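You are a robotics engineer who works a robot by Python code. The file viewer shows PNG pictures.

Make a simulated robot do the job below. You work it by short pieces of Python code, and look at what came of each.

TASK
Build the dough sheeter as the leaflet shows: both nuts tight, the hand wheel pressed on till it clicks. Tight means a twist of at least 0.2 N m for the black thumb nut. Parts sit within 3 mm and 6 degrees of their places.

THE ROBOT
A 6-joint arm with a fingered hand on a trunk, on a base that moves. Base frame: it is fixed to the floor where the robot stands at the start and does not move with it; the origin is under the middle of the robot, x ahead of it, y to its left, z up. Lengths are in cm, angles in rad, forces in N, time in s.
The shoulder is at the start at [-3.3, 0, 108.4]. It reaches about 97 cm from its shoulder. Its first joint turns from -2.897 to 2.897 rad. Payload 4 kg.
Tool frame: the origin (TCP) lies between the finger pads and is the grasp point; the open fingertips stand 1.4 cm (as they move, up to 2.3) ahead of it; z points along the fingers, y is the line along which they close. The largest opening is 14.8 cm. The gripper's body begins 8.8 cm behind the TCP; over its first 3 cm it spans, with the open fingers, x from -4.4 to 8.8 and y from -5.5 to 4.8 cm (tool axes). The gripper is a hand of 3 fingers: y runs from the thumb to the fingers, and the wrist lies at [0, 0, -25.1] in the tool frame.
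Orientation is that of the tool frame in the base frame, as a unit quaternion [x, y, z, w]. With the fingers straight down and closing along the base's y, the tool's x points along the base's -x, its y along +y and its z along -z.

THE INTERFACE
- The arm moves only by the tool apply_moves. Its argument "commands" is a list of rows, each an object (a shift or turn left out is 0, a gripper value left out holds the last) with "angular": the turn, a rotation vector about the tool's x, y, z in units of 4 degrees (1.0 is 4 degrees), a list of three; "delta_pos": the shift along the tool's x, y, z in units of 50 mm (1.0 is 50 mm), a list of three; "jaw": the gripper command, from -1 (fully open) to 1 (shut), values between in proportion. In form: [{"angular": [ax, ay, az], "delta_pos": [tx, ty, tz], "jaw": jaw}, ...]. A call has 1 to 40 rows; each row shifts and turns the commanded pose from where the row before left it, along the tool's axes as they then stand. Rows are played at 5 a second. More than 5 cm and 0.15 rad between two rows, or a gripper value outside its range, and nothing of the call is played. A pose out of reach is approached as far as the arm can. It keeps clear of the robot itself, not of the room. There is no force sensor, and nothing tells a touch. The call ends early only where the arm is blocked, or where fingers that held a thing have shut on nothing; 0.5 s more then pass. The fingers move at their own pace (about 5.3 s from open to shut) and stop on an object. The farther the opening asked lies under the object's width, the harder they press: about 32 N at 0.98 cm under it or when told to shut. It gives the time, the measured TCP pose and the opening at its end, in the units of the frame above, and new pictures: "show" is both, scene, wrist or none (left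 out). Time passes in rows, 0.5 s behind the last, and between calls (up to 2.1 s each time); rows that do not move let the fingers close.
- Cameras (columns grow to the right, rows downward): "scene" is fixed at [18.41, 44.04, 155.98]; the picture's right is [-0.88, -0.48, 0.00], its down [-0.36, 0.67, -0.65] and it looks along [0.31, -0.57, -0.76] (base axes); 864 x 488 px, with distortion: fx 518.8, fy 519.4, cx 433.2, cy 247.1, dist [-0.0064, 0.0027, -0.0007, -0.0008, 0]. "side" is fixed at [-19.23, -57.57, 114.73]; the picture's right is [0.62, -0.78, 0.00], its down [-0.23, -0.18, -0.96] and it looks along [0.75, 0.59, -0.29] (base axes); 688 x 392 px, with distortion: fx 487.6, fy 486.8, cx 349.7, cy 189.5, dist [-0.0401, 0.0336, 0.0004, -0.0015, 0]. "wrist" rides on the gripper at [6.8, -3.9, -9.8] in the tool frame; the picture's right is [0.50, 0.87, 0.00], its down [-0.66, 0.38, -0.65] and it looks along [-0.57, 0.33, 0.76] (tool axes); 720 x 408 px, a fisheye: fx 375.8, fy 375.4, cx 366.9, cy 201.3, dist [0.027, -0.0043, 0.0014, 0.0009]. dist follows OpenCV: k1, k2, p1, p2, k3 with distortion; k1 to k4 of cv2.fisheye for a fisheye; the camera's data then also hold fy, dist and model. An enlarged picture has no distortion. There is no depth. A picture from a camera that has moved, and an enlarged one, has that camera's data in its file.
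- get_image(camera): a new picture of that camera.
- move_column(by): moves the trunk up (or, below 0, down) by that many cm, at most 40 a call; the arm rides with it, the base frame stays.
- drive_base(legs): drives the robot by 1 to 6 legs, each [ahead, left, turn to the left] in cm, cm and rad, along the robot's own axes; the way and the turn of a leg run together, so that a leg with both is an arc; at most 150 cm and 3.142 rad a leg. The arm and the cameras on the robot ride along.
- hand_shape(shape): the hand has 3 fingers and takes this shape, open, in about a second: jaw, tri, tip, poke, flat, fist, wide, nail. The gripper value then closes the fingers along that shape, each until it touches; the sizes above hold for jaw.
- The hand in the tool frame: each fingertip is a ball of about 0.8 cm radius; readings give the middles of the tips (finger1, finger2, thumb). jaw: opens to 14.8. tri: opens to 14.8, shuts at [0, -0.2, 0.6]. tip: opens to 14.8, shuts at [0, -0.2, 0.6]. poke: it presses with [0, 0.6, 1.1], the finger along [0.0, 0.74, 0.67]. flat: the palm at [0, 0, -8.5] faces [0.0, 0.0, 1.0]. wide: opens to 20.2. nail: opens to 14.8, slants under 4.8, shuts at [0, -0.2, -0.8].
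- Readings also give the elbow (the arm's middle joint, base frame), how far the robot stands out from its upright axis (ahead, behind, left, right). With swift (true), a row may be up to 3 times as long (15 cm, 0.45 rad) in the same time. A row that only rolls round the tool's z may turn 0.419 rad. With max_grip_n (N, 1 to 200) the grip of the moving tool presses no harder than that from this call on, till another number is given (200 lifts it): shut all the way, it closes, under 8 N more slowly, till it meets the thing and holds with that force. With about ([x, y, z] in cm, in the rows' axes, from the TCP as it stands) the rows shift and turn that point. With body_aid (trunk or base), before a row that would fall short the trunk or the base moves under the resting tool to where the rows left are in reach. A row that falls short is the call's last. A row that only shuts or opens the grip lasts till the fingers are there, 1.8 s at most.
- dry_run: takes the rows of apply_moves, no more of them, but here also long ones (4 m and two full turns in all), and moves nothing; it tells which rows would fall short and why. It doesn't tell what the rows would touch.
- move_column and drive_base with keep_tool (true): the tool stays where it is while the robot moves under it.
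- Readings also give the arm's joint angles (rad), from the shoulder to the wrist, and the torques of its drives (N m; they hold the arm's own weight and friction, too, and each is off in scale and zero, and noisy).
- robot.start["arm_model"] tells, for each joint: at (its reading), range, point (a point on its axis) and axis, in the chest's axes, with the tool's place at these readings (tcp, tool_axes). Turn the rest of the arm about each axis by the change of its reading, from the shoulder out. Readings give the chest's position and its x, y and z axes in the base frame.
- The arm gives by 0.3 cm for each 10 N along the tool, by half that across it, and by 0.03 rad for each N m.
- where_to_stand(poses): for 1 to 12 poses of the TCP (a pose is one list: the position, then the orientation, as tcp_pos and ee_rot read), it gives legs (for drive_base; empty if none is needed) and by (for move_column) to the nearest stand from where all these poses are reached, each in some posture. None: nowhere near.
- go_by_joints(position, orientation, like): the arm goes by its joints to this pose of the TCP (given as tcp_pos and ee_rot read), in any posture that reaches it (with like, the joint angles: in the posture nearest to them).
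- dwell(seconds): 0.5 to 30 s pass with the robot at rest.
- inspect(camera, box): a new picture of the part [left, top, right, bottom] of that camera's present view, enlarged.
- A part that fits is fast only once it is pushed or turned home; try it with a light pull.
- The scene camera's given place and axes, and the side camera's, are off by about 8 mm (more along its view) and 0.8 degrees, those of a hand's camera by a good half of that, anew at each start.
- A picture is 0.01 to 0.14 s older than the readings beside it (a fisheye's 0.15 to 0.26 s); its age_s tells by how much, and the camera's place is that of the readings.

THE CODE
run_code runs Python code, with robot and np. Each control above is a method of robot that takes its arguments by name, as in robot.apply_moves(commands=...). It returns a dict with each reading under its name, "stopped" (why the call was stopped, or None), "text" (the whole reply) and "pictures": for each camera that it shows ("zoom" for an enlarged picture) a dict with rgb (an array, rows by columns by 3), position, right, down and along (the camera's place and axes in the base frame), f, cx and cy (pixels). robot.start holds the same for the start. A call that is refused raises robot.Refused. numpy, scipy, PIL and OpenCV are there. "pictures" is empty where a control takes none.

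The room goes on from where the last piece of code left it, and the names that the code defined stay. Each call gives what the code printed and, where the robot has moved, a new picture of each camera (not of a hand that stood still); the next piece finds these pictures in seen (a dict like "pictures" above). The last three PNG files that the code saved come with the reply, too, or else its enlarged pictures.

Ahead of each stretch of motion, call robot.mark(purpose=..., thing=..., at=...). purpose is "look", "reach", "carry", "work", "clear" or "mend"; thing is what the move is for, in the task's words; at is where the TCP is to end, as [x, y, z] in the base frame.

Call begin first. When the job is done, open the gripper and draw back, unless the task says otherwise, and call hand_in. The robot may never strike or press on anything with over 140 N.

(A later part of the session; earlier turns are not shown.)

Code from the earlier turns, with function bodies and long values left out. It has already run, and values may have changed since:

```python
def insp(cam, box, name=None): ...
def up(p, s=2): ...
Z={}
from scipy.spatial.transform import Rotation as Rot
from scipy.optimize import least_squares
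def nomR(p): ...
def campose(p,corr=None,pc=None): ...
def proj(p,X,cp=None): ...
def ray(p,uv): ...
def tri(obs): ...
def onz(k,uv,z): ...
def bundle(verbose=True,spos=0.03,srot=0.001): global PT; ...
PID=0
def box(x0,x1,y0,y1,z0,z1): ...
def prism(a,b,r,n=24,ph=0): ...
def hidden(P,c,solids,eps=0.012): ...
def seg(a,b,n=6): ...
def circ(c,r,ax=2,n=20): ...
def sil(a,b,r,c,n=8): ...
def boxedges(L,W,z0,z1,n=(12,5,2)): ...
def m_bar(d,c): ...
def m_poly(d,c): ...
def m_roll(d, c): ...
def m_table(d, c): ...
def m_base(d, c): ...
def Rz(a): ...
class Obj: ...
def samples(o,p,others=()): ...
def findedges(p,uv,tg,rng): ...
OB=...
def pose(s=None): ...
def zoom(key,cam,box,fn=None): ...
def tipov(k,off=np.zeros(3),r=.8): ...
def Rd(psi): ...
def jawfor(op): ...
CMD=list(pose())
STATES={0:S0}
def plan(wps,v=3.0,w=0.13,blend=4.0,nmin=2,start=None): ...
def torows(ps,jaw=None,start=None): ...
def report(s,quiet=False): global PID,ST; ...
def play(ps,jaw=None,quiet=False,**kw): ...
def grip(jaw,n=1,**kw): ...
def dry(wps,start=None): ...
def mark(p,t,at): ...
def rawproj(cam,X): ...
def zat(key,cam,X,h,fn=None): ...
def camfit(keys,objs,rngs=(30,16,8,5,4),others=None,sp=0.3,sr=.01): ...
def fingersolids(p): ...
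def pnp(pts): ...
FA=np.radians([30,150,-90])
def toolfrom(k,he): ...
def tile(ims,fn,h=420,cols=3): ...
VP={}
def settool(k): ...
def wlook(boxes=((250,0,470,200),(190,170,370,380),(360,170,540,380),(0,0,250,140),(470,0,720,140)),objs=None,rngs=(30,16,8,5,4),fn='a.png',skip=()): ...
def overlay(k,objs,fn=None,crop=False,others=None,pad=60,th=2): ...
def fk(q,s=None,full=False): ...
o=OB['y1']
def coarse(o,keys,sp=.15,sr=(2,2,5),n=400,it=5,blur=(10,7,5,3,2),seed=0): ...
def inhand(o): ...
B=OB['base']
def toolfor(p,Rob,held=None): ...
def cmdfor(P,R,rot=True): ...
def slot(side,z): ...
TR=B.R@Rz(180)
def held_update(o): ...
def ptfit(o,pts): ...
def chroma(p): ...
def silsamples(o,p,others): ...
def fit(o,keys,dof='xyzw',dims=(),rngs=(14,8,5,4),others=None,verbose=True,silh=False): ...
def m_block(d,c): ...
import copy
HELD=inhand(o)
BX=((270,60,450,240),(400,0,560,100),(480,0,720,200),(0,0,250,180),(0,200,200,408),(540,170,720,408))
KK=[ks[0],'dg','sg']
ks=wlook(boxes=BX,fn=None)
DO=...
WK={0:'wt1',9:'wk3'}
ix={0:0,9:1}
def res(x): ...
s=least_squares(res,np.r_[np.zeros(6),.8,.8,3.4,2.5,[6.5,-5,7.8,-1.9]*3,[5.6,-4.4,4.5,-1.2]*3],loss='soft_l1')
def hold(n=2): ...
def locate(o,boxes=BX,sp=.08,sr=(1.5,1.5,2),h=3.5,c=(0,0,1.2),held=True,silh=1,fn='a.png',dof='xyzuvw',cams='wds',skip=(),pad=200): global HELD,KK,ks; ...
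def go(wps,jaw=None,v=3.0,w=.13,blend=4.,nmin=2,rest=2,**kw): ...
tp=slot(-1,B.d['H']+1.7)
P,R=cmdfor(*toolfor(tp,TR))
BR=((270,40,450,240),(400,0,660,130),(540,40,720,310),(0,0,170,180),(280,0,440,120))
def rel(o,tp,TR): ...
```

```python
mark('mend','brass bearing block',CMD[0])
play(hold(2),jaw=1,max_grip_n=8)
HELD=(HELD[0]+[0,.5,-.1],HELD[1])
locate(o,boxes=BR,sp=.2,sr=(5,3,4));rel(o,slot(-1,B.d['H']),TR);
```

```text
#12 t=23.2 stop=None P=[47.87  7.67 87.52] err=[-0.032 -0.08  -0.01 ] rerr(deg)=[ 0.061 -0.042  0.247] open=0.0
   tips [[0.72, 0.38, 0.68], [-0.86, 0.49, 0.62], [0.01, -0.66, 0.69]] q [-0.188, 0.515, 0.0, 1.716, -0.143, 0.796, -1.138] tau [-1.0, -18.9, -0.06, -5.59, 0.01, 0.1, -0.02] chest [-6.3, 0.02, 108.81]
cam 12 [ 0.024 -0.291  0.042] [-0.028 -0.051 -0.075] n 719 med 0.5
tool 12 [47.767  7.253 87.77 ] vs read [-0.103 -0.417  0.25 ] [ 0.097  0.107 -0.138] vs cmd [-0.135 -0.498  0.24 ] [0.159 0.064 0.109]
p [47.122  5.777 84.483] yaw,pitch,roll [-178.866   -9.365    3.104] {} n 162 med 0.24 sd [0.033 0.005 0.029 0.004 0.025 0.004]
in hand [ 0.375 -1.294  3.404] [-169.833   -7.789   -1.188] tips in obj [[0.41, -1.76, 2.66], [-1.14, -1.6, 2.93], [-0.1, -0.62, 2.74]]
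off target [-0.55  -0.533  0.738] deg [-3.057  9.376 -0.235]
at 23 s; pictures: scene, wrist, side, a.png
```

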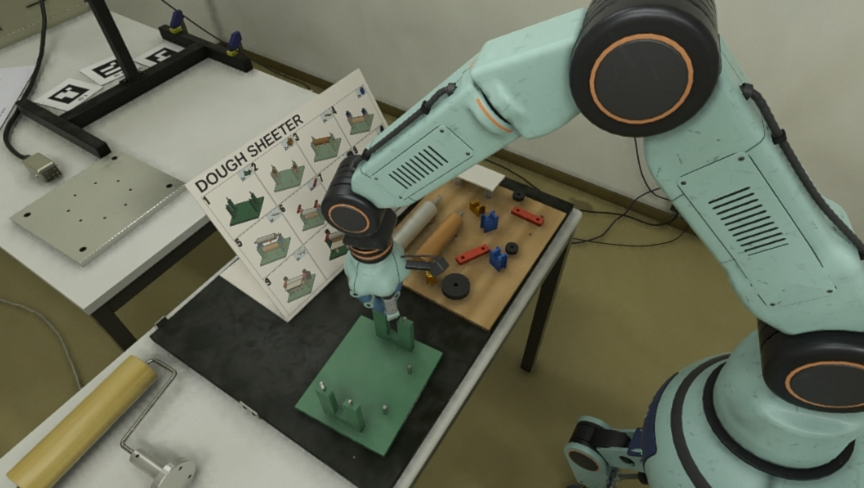

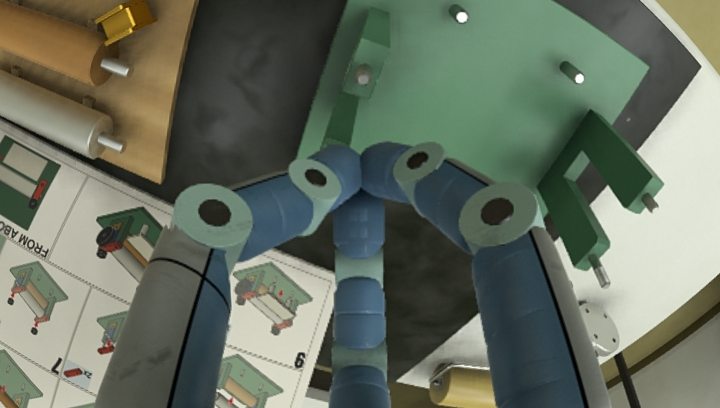

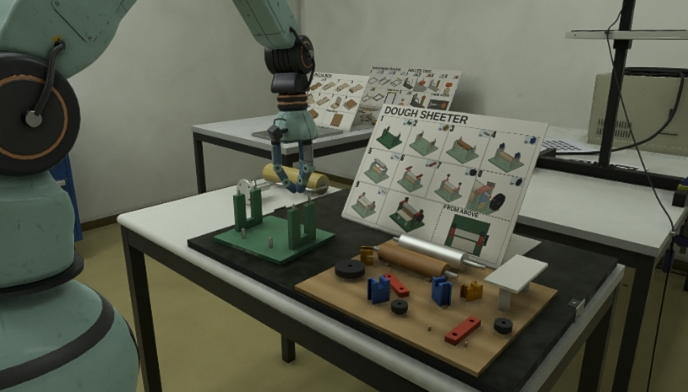

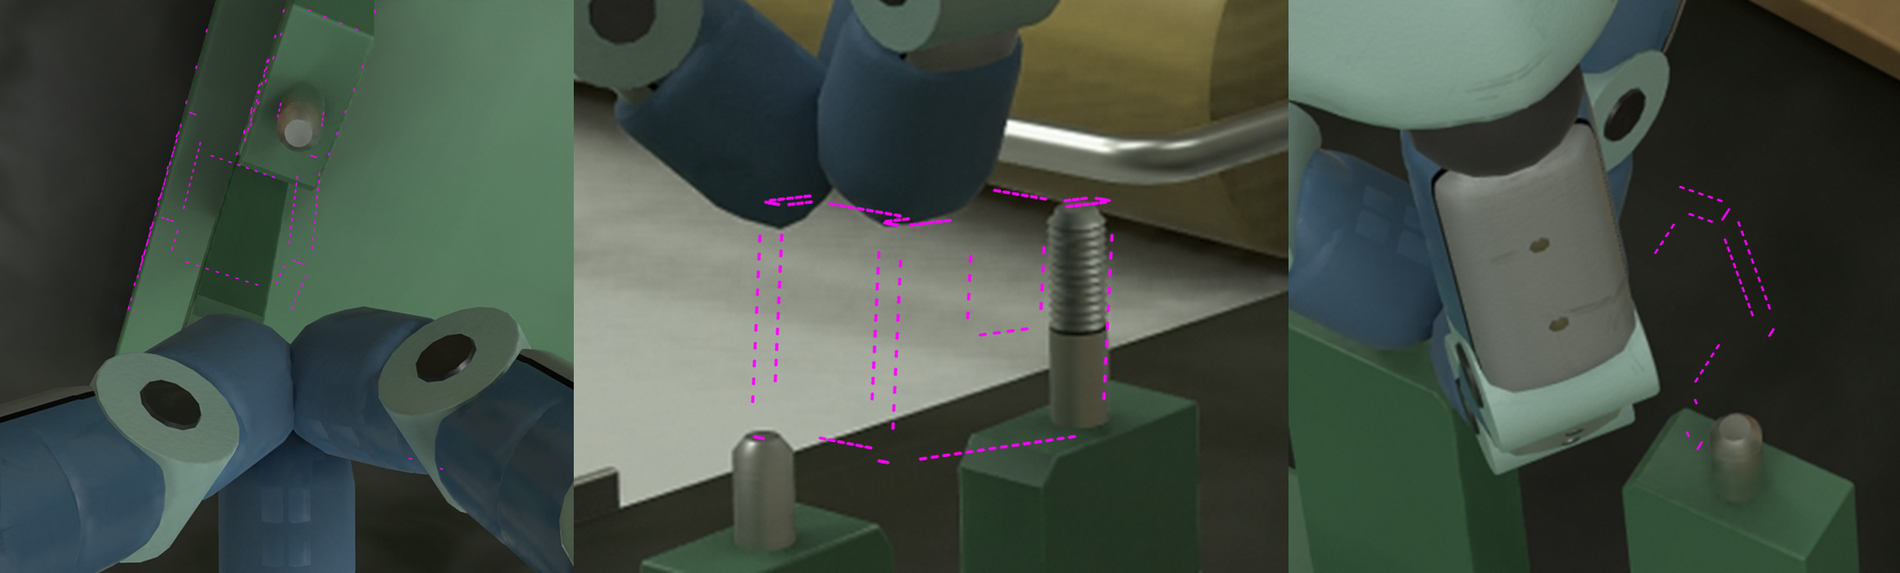

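```python
X=np.array([49.2,-8,76.2]);zat('dg','side',X,4,'a.png');zat('sg','scene',X,4,'b.png');zoom('wg','wrist',[70,0,180,90],'c.png');settool('wg')
zoom('s1n','scene',[425,235,535,335]);zoom('s3n','scene',[355,185,475,280]);zoom('d1n','side',[310,250,425,320]);zoom('d3n','side',[365,225,555,320]);zoom('sb2','scene',[285,290,455,460]);zoom('db2','side',[205,170,345,275])
for n in('wh','wood','steel','base'):
    q=copy.deepcopy(OB[n]);print(n,OB[n]);fit(q,['s1n','s3n','d1n','d3n','sb2','db2'],others=[x for m,x in OB.items() if m!=n])
```

```text
tool 12 [47.767  7.253 87.77 ] vs read [-0.103 -0.417  0.25 ] [ 0.097  0.107 -0.138] vs cmd [-0.135 -0.498  0.24 ] [0.159 0.064 0.109]
wh p [43.735 -9.064 75.109] yaw,pitch,roll [34.204  0.     0.   ]
p [43.729 -9.064 75.11 ] yaw,pitch,roll [37.057  0.     0.   ] {} n 379 med 0.5 sd [0.01  0.007 0.007 0.029]
wood p [ 51.957 -17.22   76.911] yaw,pitch,roll [-3.69  0.    0.  ]
p [ 51.953 -17.219  76.912] yaw,pitch,roll [-3.684  0.     0.   ] {} n 319 med 0.37 sd [0.01  0.013 0.01  0.002]
steel p [ 58.395 -17.644  76.922] yaw,pitch,roll [-3.678  0.     0.   ]
p [ 58.394 -17.634  76.92 ] yaw,pitch,roll [-3.704  0.     0.   ] {} n 228 med 0.3 sd [0.012 0.015 0.015 0.002]
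base p [47.431 14.274 75.486] yaw,pitch,roll [1.621 0.    0.   ]
p [47.419 14.283 75.49 ] yaw,pitch,roll [1.623 0.    0.   ] {} n 634 med 0.5 sd [0.007 0.007 0.011 0.001]
at 23 s; pictures: a.png, b.png, c.png
```

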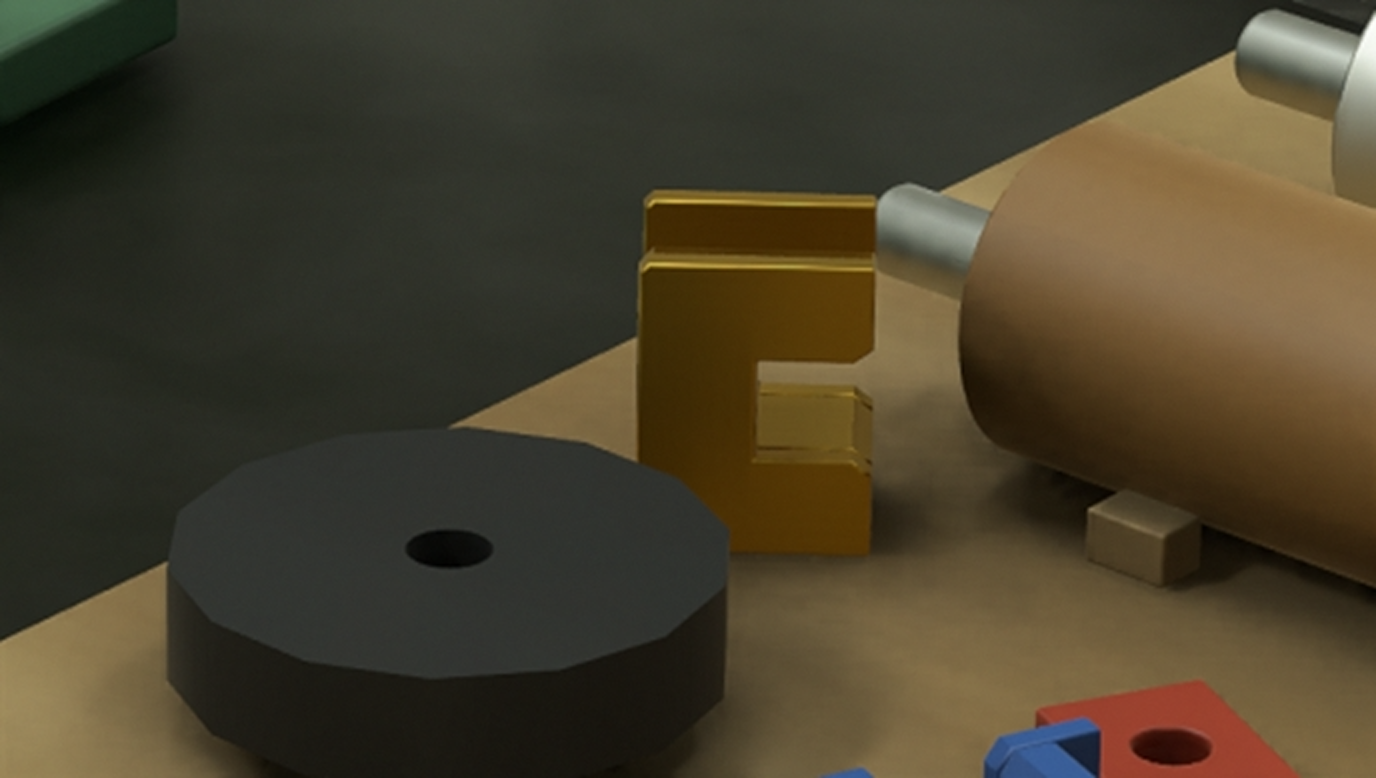

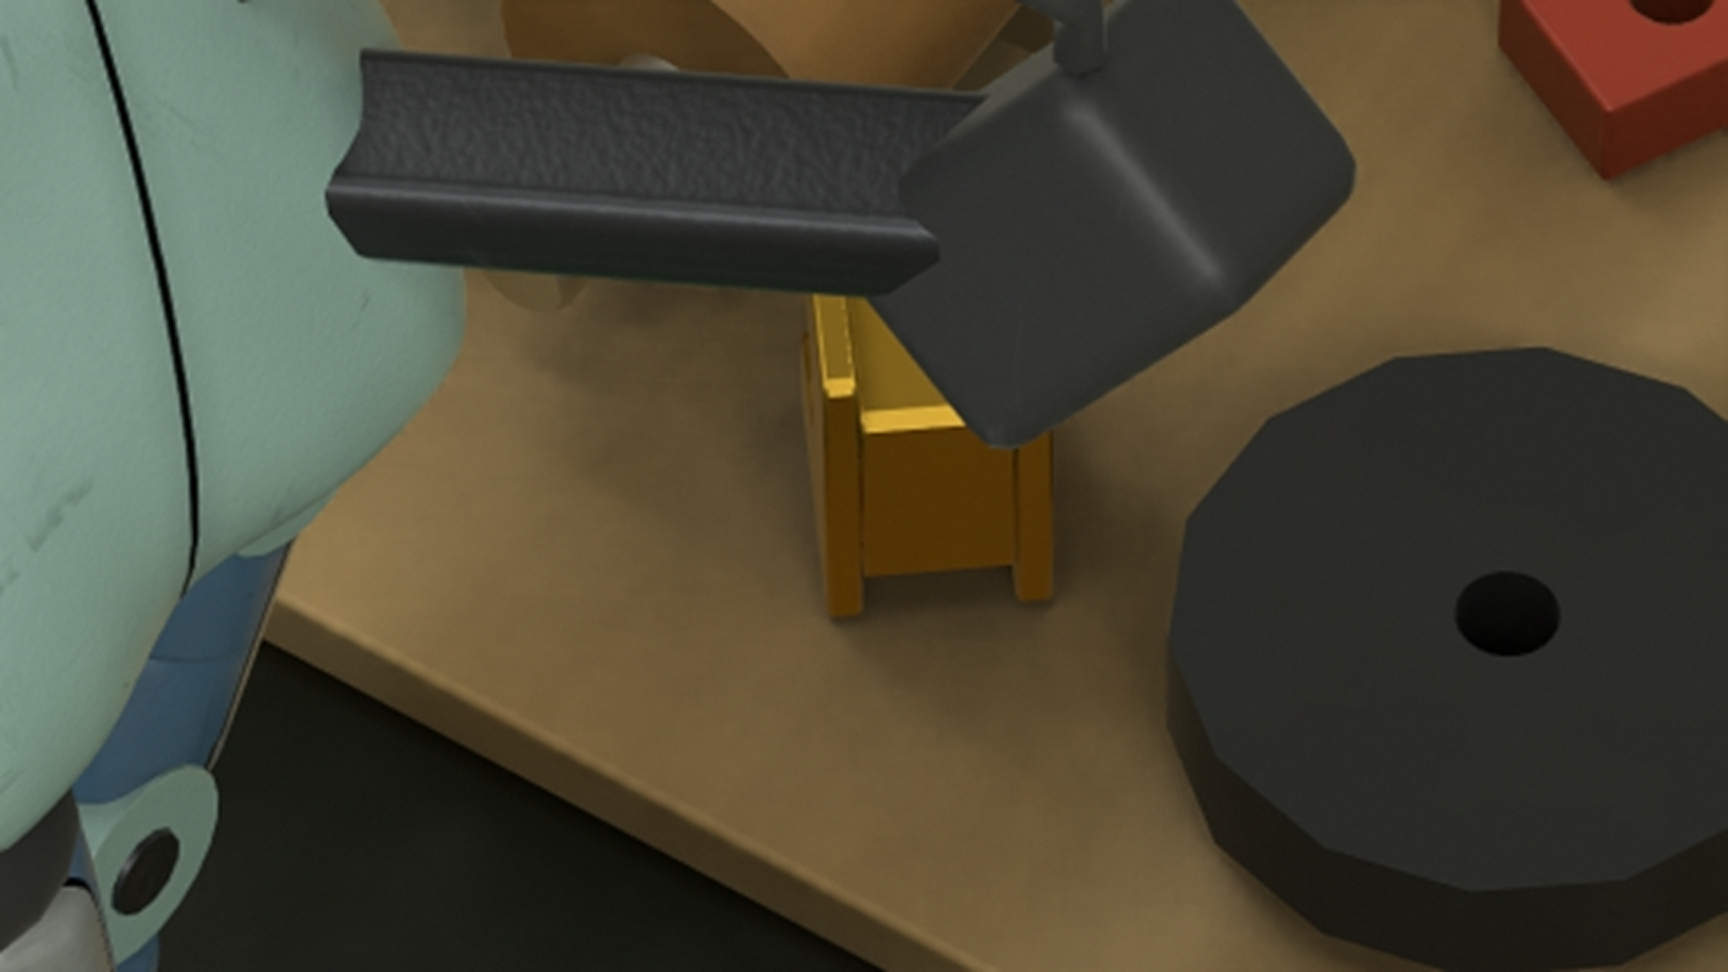

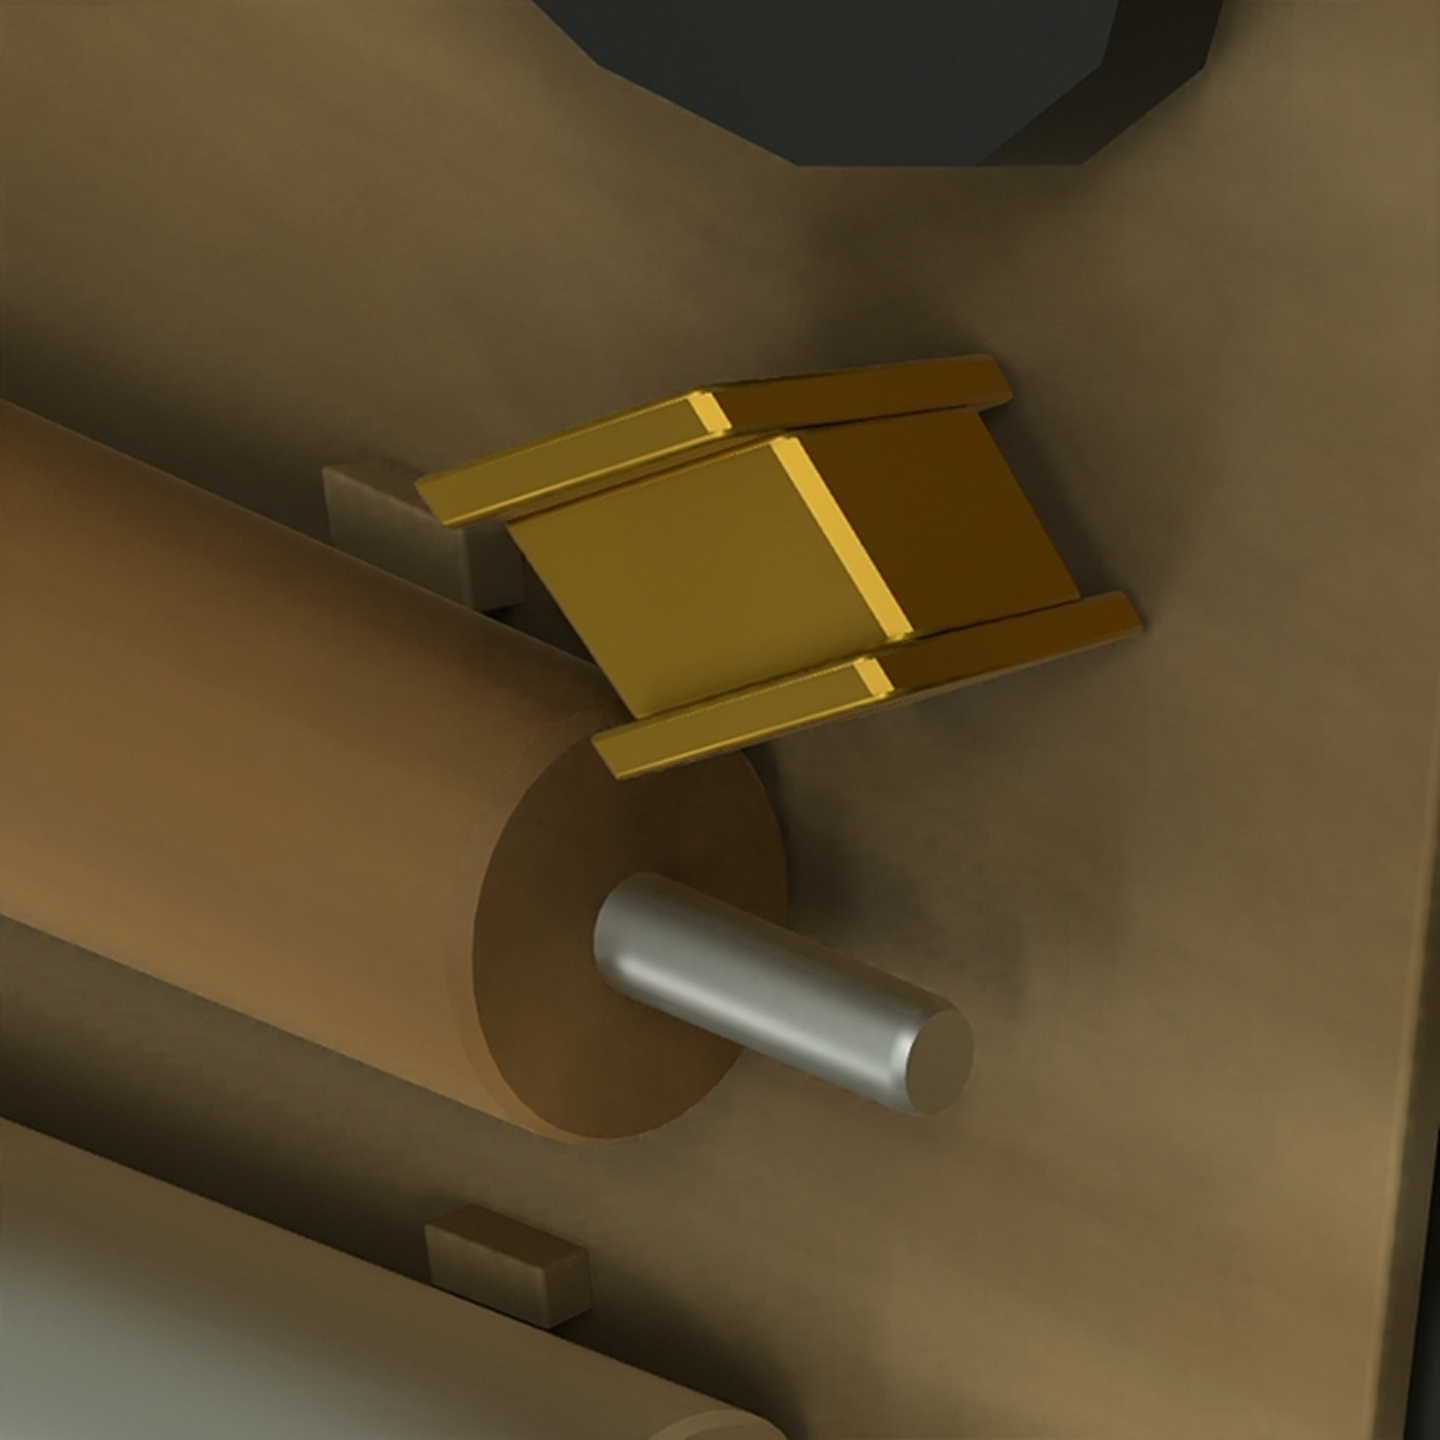

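```python
fit(OB['wh'],['s1n','d1n','dg','sg','wg'],others=[B])
A=tri(dict(dg=(875,265),wg=(415,484)))[0];C=tri(dict(dg=(876,195),wg=(620,779)))[0];D=tri(dict(dg=(652,262),wg=(690,392)))[0];print(A,C,D)
zz=A-D;zz[2]=0;zz/=np.linalg.norm(zz);xx=np.array([0,0,1.]);o.R=np.c_[xx,np.cross(zz,xx),zz];o.p=(A+C)/2-zz*2.365-xx*1.58
fit(o,['dg','sg','wg'],'xyzuvw',rngs=(16,10,6),silh=0);print(o.R,o.w([0,0,1.18]))
tile([overlay(k,[o],crop=True,pad=100) for k in ['dg','sg','wg']],'a.png',630)
def handpts(r):
    out=[]
    for a in FA:
        u=np.array([np.cos(a),np.sin(a),0]);t=u*r+[0,0,.6];d=u*(4.65+(r-3.1)*.7)+[0,0,-1.25];m=u*(5.75+(r-3.1)*.3)+[0,0,-4.5];b=u*3.4+[0,0,-9]
        for p,q,rad in((t,d,.85),(d,m,.95),(m,b,1.1)): out+=[np.r_[p+(q-p)*s,rad] for s in np.linspace(0,1,5)]
    out+=[[0,0,-13,4.8],[0,0,-19,4.5],[0,0,-25.1,5.5],[7.4,-4.3,-10.7,1.9]]+[[3*np.cos(a),3*np.sin(a),-10,1.7] for a in np.linspace(0,6.28,12)]
    return np.array(out)
def clear(P,R,r,skip=(),show=True):
    h=handpts(r);W=P+h[:,:3]@R.T;out={}
    for n,q in OB.items():
        if n in skip: continue
        L=(W-q.p)@q.R;best=1e9
        for N,d in q.m(q.d,np.array([9.,7,50]))[1]:
            v=L@N.T-d
            e=np.c_[v[:,:2].max(1),v[:,2:4].max(1),v[:,4:].max(1)] if len(d)==6 else np.c_[v[:,:-2].max(1),v[:,-2:].max(1)]
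            best=min(best,(np.linalg.norm(np.maximum(e,0),axis=1)+np.minimum(e.max(1),0)-h[:,3]).min())
        if best<1.5: out[n]=round(float(best),2)
    out['zmin']=round(float((W[:,2]-h[:,3]).min()),2)
    return out
az=np.degrees(np.arctan2(zz[1],zz[0]));cen=o.w([0,0,1.18]);print(az)
for psi in(az,az-180):
    R=Rd(psi);G=np.r_[cen[:2],75.12+2.5+.6]+R@[0,.36,0];print(psi,G,clear(G,R,2.75))
```

```text
p [43.727 -9.065 75.103] yaw,pitch,roll [36.549  0.     0.   ] {} n 430 med 0.71 sd [0.005 0.005 0.005 0.017]
[ 49.009 -10.359  78.303] [50.525 -9.306 78.27 ] [47.72  -8.513 78.269]
p [48.407 -7.913 76.692] yaw,pitch,roll [ 85.095 -89.742  39.123] {} n 319 med 1.09 sd [0.005 0.005 0.009 0.004 0.003 0.004]
[[ 0.    -0.827  0.562]
 [ 0.004 -0.562 -0.827]
 [ 1.     0.003  0.003]] [49.071 -8.889 76.696]
-55.05746423644862
-55.05746423644862 [49.366 -8.683 78.22 ] {'y1': 0.59, 'wh': 0.34, 'wood': -0.61, 'zmin': 76.77}
-235.05746423644862 [48.776 -9.095 78.22 ] {'y1': 0.59, 'wh': -0.03, 'wood': 0.51, 'zmin': 76.77}
at 23 s; pictures: a.png
```

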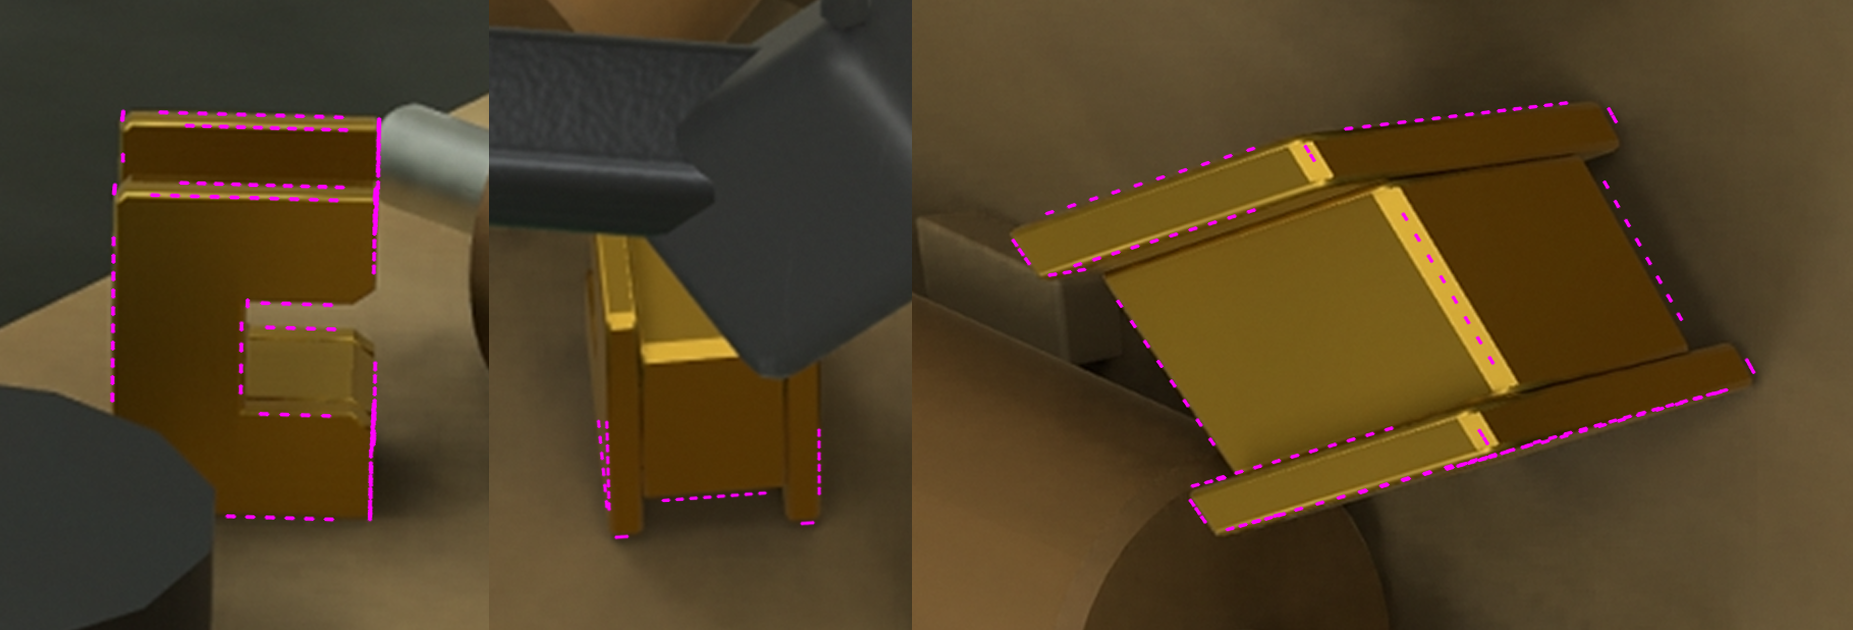

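```python
print('mat',tri(dict(sb=(772,954),wb=(1112,657))))
for k in('wt1','w3_0','w4_0','w7_0'): settool(k)
az=np.degrees(np.arctan2(o.R[1,2],o.R[0,2]));R=Rd(az+60);u2=np.array([-.866,.5,0]);G=np.r_[cen[:2],75.12+2.55+.6]-R@u2*.36;print(G,clear(G,R,2.7))
mark('mend','brass bearing block',G)
P=G-[0,-.32,.05]
go([(CMD[0]+[0,-3,.8],None),(P+[0,0,7],R),(P,R)],jaw=jawfor(3.8),v=2.5,blend=3)
BT=((270,60,450,240),(180,200,370,400),(360,200,540,400),(0,0,260,170),(460,0,720,170),(250,0,470,110))
ks=wlook(boxes=BT);inhand(o);print(VP[PID][0]-G,clear(*VP[PID],2.7))
```

```text
mat (array([42.915, 26.028, 74.32 ]), np.float64(0.014601203587091568))
tool 0 [ 27.17  -21.538 102.86 ] vs read [ 0.03  -0.188 -0.04 ] [ 0.146  0.027 -0.022] vs cmd [ 0.03  -0.188 -0.04 ] [ 0.146  0.027 -0.137]
tool 3 [ 36.163 -11.695  76.632] vs read [-0.117 -0.325  0.192] [ 0.008 -0.312 -0.166] vs cmd [ 0.022 -0.338  0.032] [ 0.232 -0.186 -0.328]
tool 4 [47.996  6.806 85.995] vs read [-0.094 -0.454  0.245] [ 0.163 -0.001 -0.16 ] vs cmd [ 0.005 -0.406  0.208] [ 0.306  0.093 -0.219]
tool 7 [48.175 14.938 77.299] vs read [-0.225 -0.552  0.269] [ 0.204 -0.165 -0.08 ] vs cmd [-0.03  -0.47   0.026] [ 0.256 -0.082  0.118]
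[48.773 -9.091 78.27 ] {'y1': 0.54, 'wh': 0.03, 'wood': 0.53, 'zmin': 76.82}
#13 t=26.2 stop=None P=[49.09 -8.69 78.17] err=[ 0.317  0.081 -0.05 ] rerr(deg)=[-0.008  0.229  0.024] open=3.66
   tips [[2.32, 1.3, 0.58], [-2.41, 1.37, 0.56], [-0.04, -2.65, 0.57]] q [0.162, 0.7, 0.0, 1.695, 0.045, 0.592, -1.841] tau [-0.07, -21.29, 0.11, -4.53, 0.06, -0.03, -0.04] chest [-6.31, 0.02, 108.81]
cam 13 [-0.2   -0.058  0.258] [-0.155  0.004  0.019] n 566 med 0.91
tool 13 [48.895 -8.955 78.349] vs read [-0.195 -0.265  0.179] [ 0.1    0.04  -0.256] vs cmd [ 0.123 -0.184  0.129] [ 0.092  0.269 -0.232]
in hand [0.407 1.07  1.661] [121.216 -89.572  -0.985] tips in obj [[1.09, 1.54, -1.15], [1.09, -2.59, 1.17], [1.07, 1.49, 3.45]]
[0.123 0.136 0.079] {'y1': 0.41, 'wh': 0.16, 'wood': 0.51, 'zmin': 76.89}
at 26 s; pictures: scene, wrist, side, a.png
```

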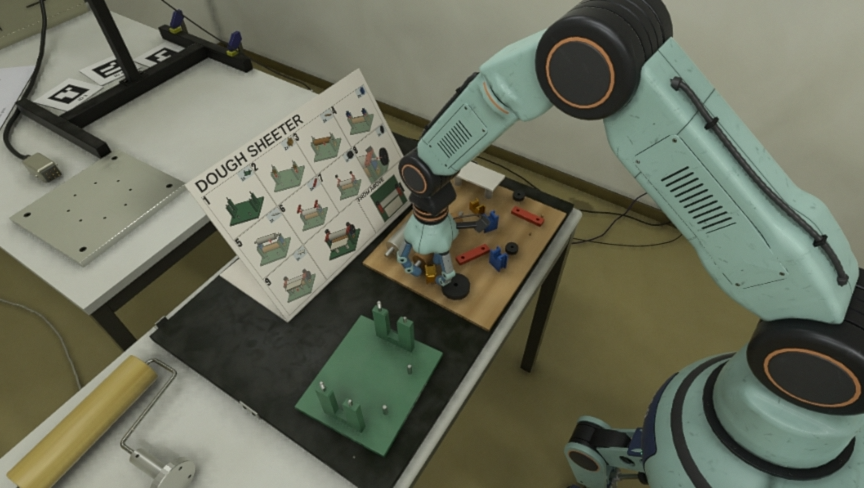

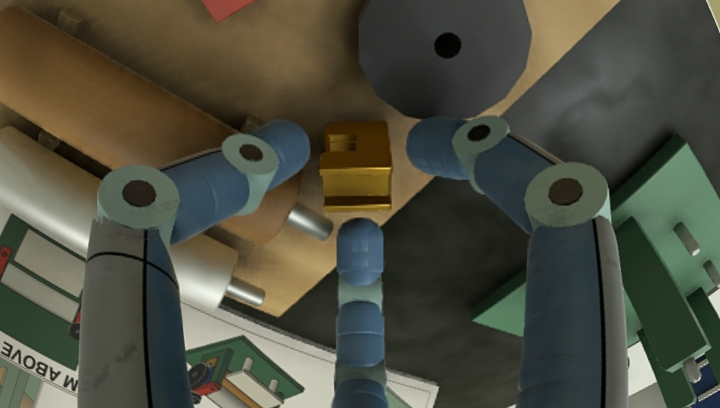

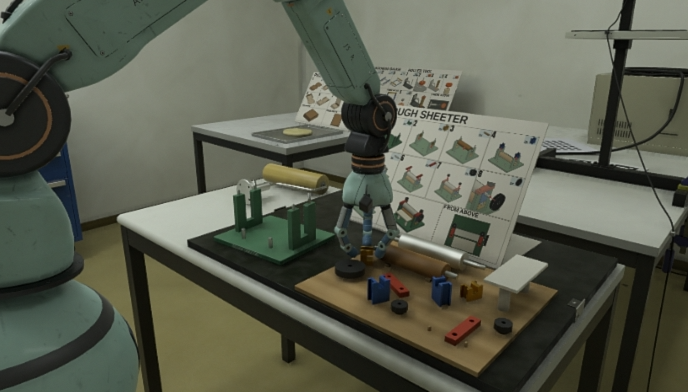

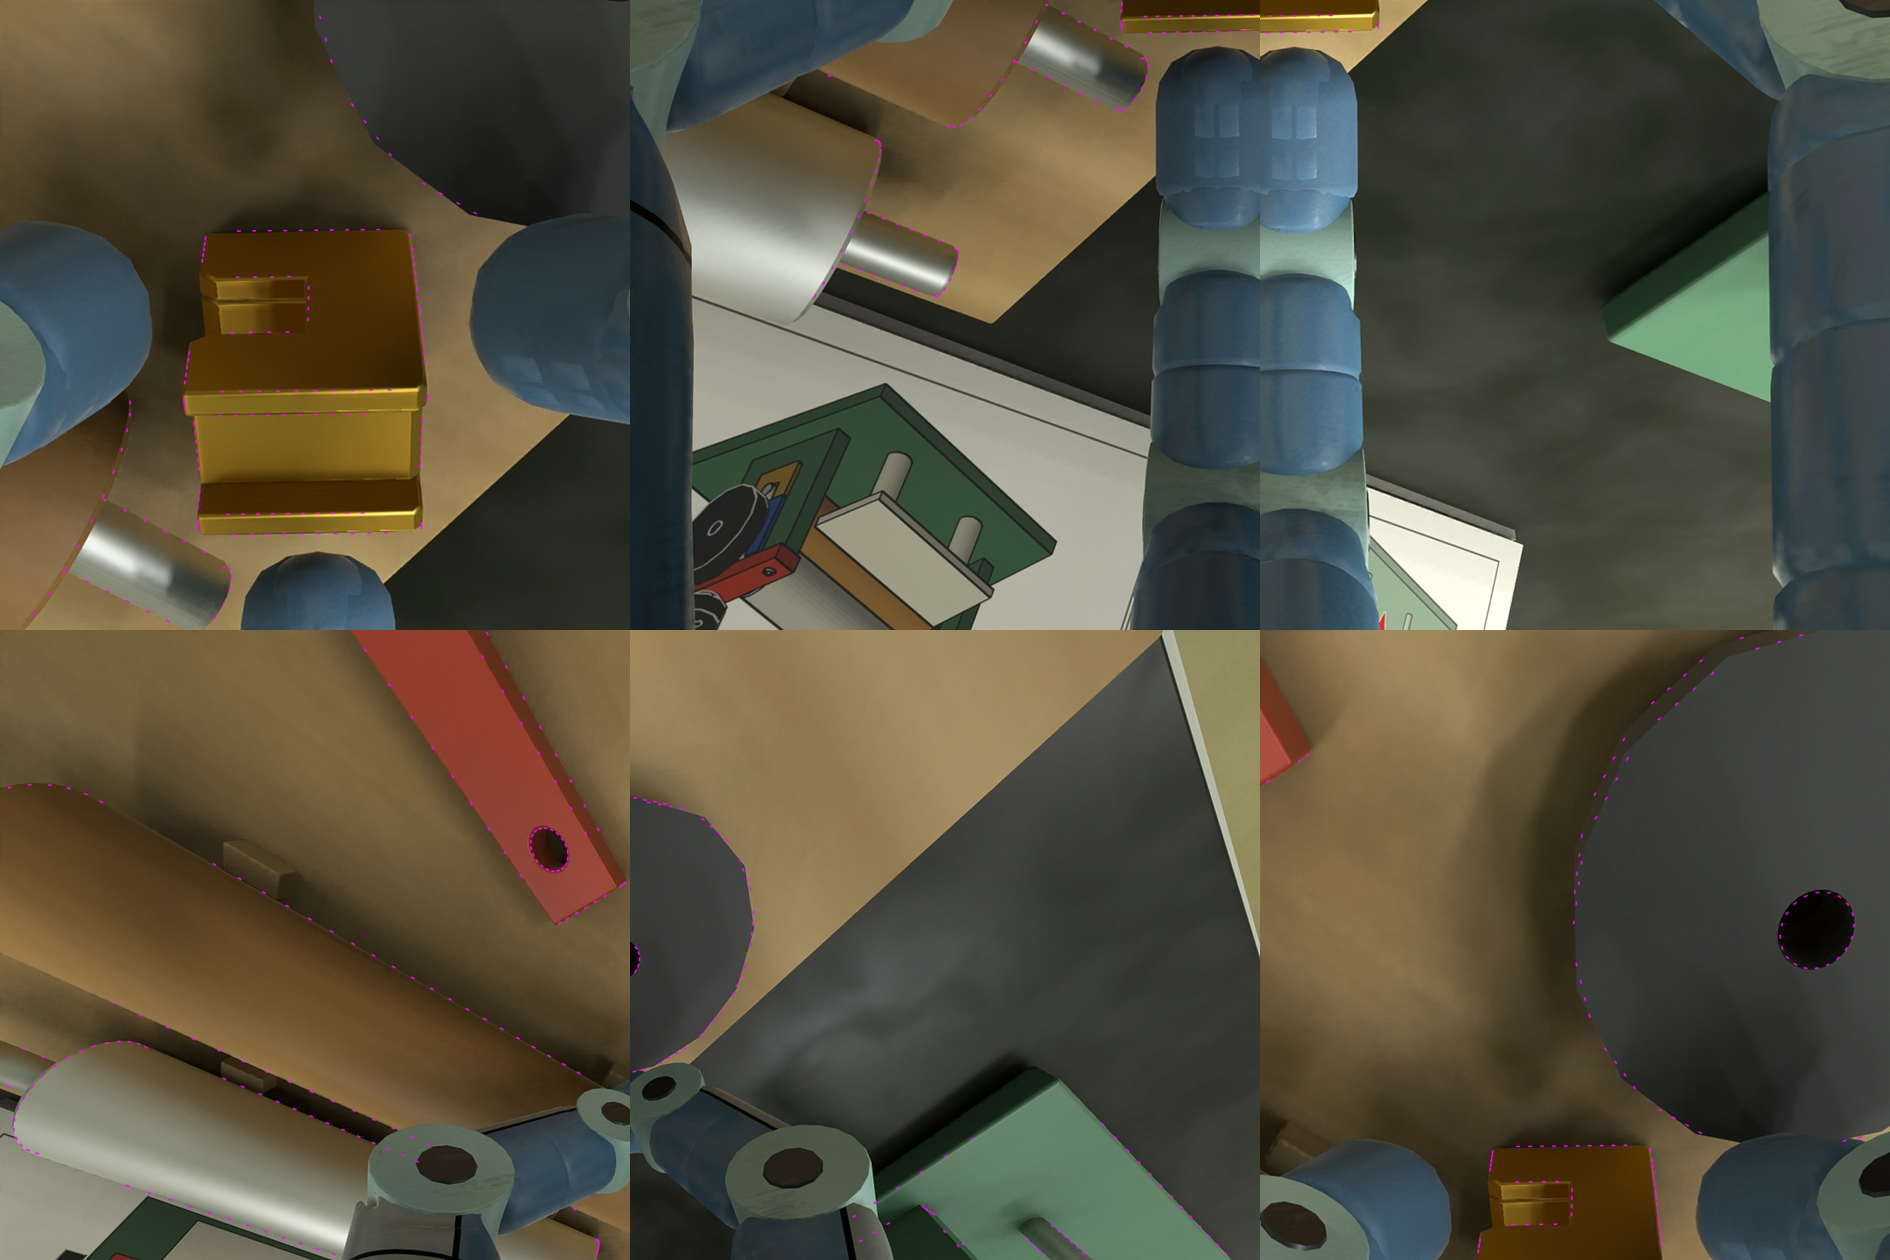

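```python
p0=o.p.copy();q=CMD[0]-CMD[1]@u2*.42+[0,0,-.05]
play([(q,CMD[1])]*6,jaw=lambda i,n:None if i==0 else 1,max_grip_n=6)
BT2=((270,60,450,240),(180,200,370,400),(0,0,260,170),(560,100,720,330))
locate(o,boxes=BT2,held=False);print((o.p-p0)@o.R,o.R)
```

```text
#14 t=28.4 stop=None P=[48.59 -8.8  78.15] err=[ 0.164  0.207 -0.02 ] rerr(deg)=[-0.013  0.344  0.024] open=1.79
   tips [[0.97, 0.7, 0.42], [-1.53, 0.99, 0.6], [0.0, -1.57, 0.63]] q [0.168, 0.693, 0.0, 1.71, 0.049, 0.581, -1.848] tau [0.22, -20.51, 0.25, -5.02, 0.01, -0.03, -0.03] chest [-6.31, 0.02, 108.81]
cam 14 [-0.23  -0.004  0.145] [-0.053 -0.009 -0.108] n 388 med 0.51
tool 14 [48.438 -9.147 78.373] vs read [-0.152 -0.347  0.223] [ 0.142 -0.025 -0.275] vs cmd [ 0.012 -0.139  0.203] [ 0.13   0.319 -0.25 ]
p [48.069 -8.38  76.546] yaw,pitch,roll [125.619 -84.51   15.233] {} n 109 med 0.98 sd [0.019 0.015 0.018 0.011 0.009 0.016]
in hand [0.305 0.785 1.83 ] [123.452 -84.215  13.422] tips in obj [[1.43, 0.55, -0.29], [1.14, -1.38, 1.32], [0.98, 1.54, 1.94]]
[-0.163  0.571  0.019] [[-0.056 -0.632  0.773]
 [ 0.078 -0.775 -0.628]
 [ 0.995  0.025  0.092]]
at 28 s; pictures: scene, wrist, side, a.png
```

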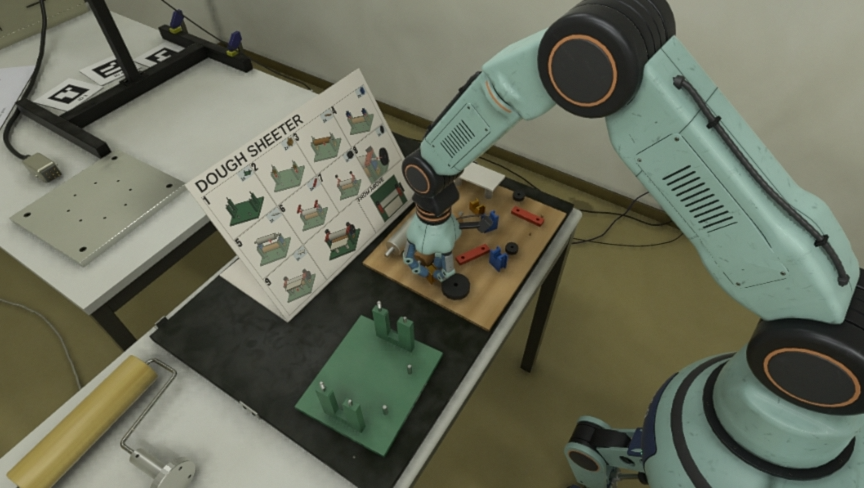

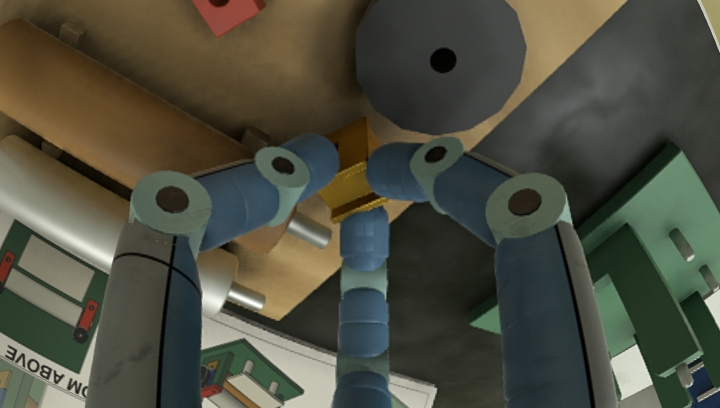

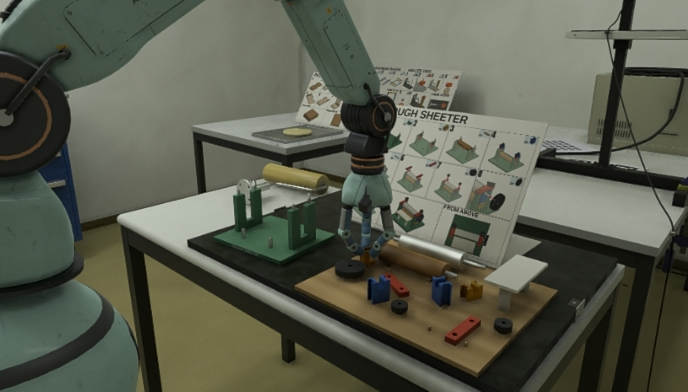

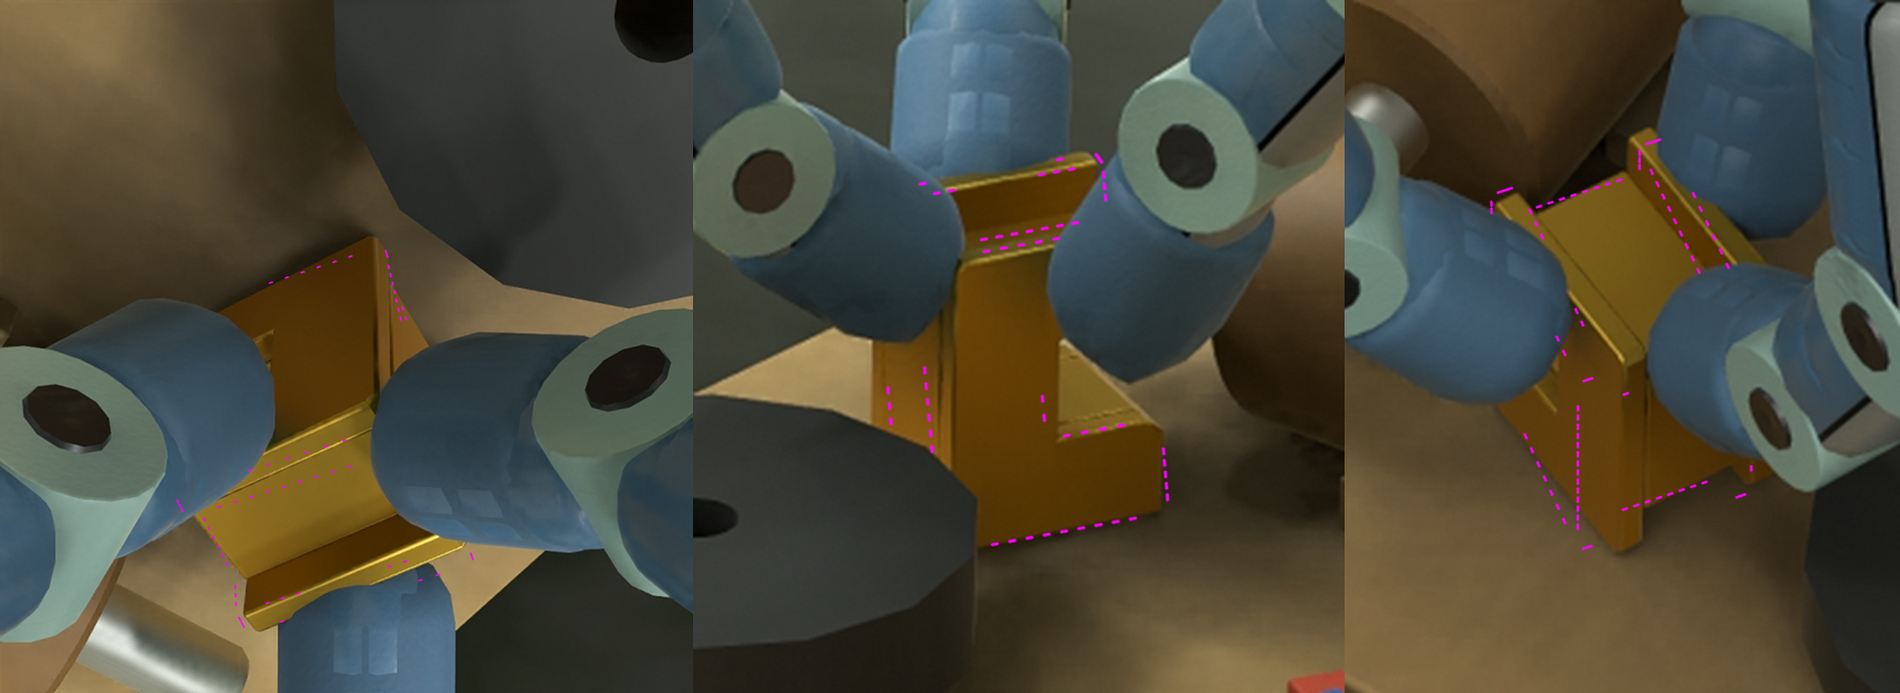

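```python
o.R=Rz(24)@np.c_[xx,np.cross(zz,xx),zz];o.p=np.array([47.9,-8.7,76.7]);coarse(o,KK,sp=.15,sr=(3,3,4));fit(o,KK,'xyzuvw',rngs=(12,8,6),silh=1);inhand(o);print(o.R)
tile([overlay(k,[o],crop=True,pad=100) for k in KK],'b.png',630)
report(robot.dwell(seconds=1.0))
locate(o,boxes=BT2,held=False);print(o.R)
```

```text
p [47.83  -8.641 76.715] yaw,pitch,roll [-151.233  -88.084  -56.198] {} n 112 med 1.08 sd [0.008 0.01  0.011 0.005 0.007 0.008]
in hand [0.562 0.542 1.662] [-162.364  -87.851  -49.031] tips in obj [[1.25, 0.04, -0.4], [0.98, -1.5, 1.58], [1.04, 1.48, 1.61]]
[[-0.029 -0.46   0.887]
 [-0.016 -0.887 -0.461]
 [ 0.999 -0.028  0.019]]
#15 t=29.4 stop=None P=[48.59 -8.8  78.16] err=[ 0.164  0.207 -0.01 ] rerr(deg)=[-0.013  0.344  0.024] open=1.76
   tips [[0.97, 0.7, 0.42], [-1.53, 0.99, 0.6], [-0.02, -1.71, 0.63]] q [0.168, 0.693, 0.0, 1.71, 0.049, 0.581, -1.848] tau [0.06, -20.04, 0.23, -4.52, 0.02, -0.06, -0.05] chest [-6.31, 0.02, 108.81]
cam 15 [-0.222 -0.001  0.15 ] [-0.056  0.015 -0.112] n 388 med 0.5
tool 15 [48.442 -9.145 78.385] vs read [-0.148 -0.345  0.225] [ 0.135 -0.004 -0.272] vs cmd [ 0.017 -0.138  0.215] [ 0.123  0.339 -0.248]
p [47.873 -8.669 76.72 ] yaw,pitch,roll [-148.253  -88.188  -60.394] {} n 115 med 0.94 sd [0.007 0.01  0.011 0.005 0.005 0.007]
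in hand [0.526 0.51  1.669] [-160.164  -87.946  -52.449] tips in obj [[1.26, 0.04, -0.45], [0.99, -1.54, 1.5], [1.05, 1.55, 1.68]]
[[-0.027 -0.479  0.877]
 [-0.017 -0.877 -0.48 ]
 [ 1.    -0.027  0.016]]
at 29 s; pictures: scene, wrist, side, b.png, a.png
```

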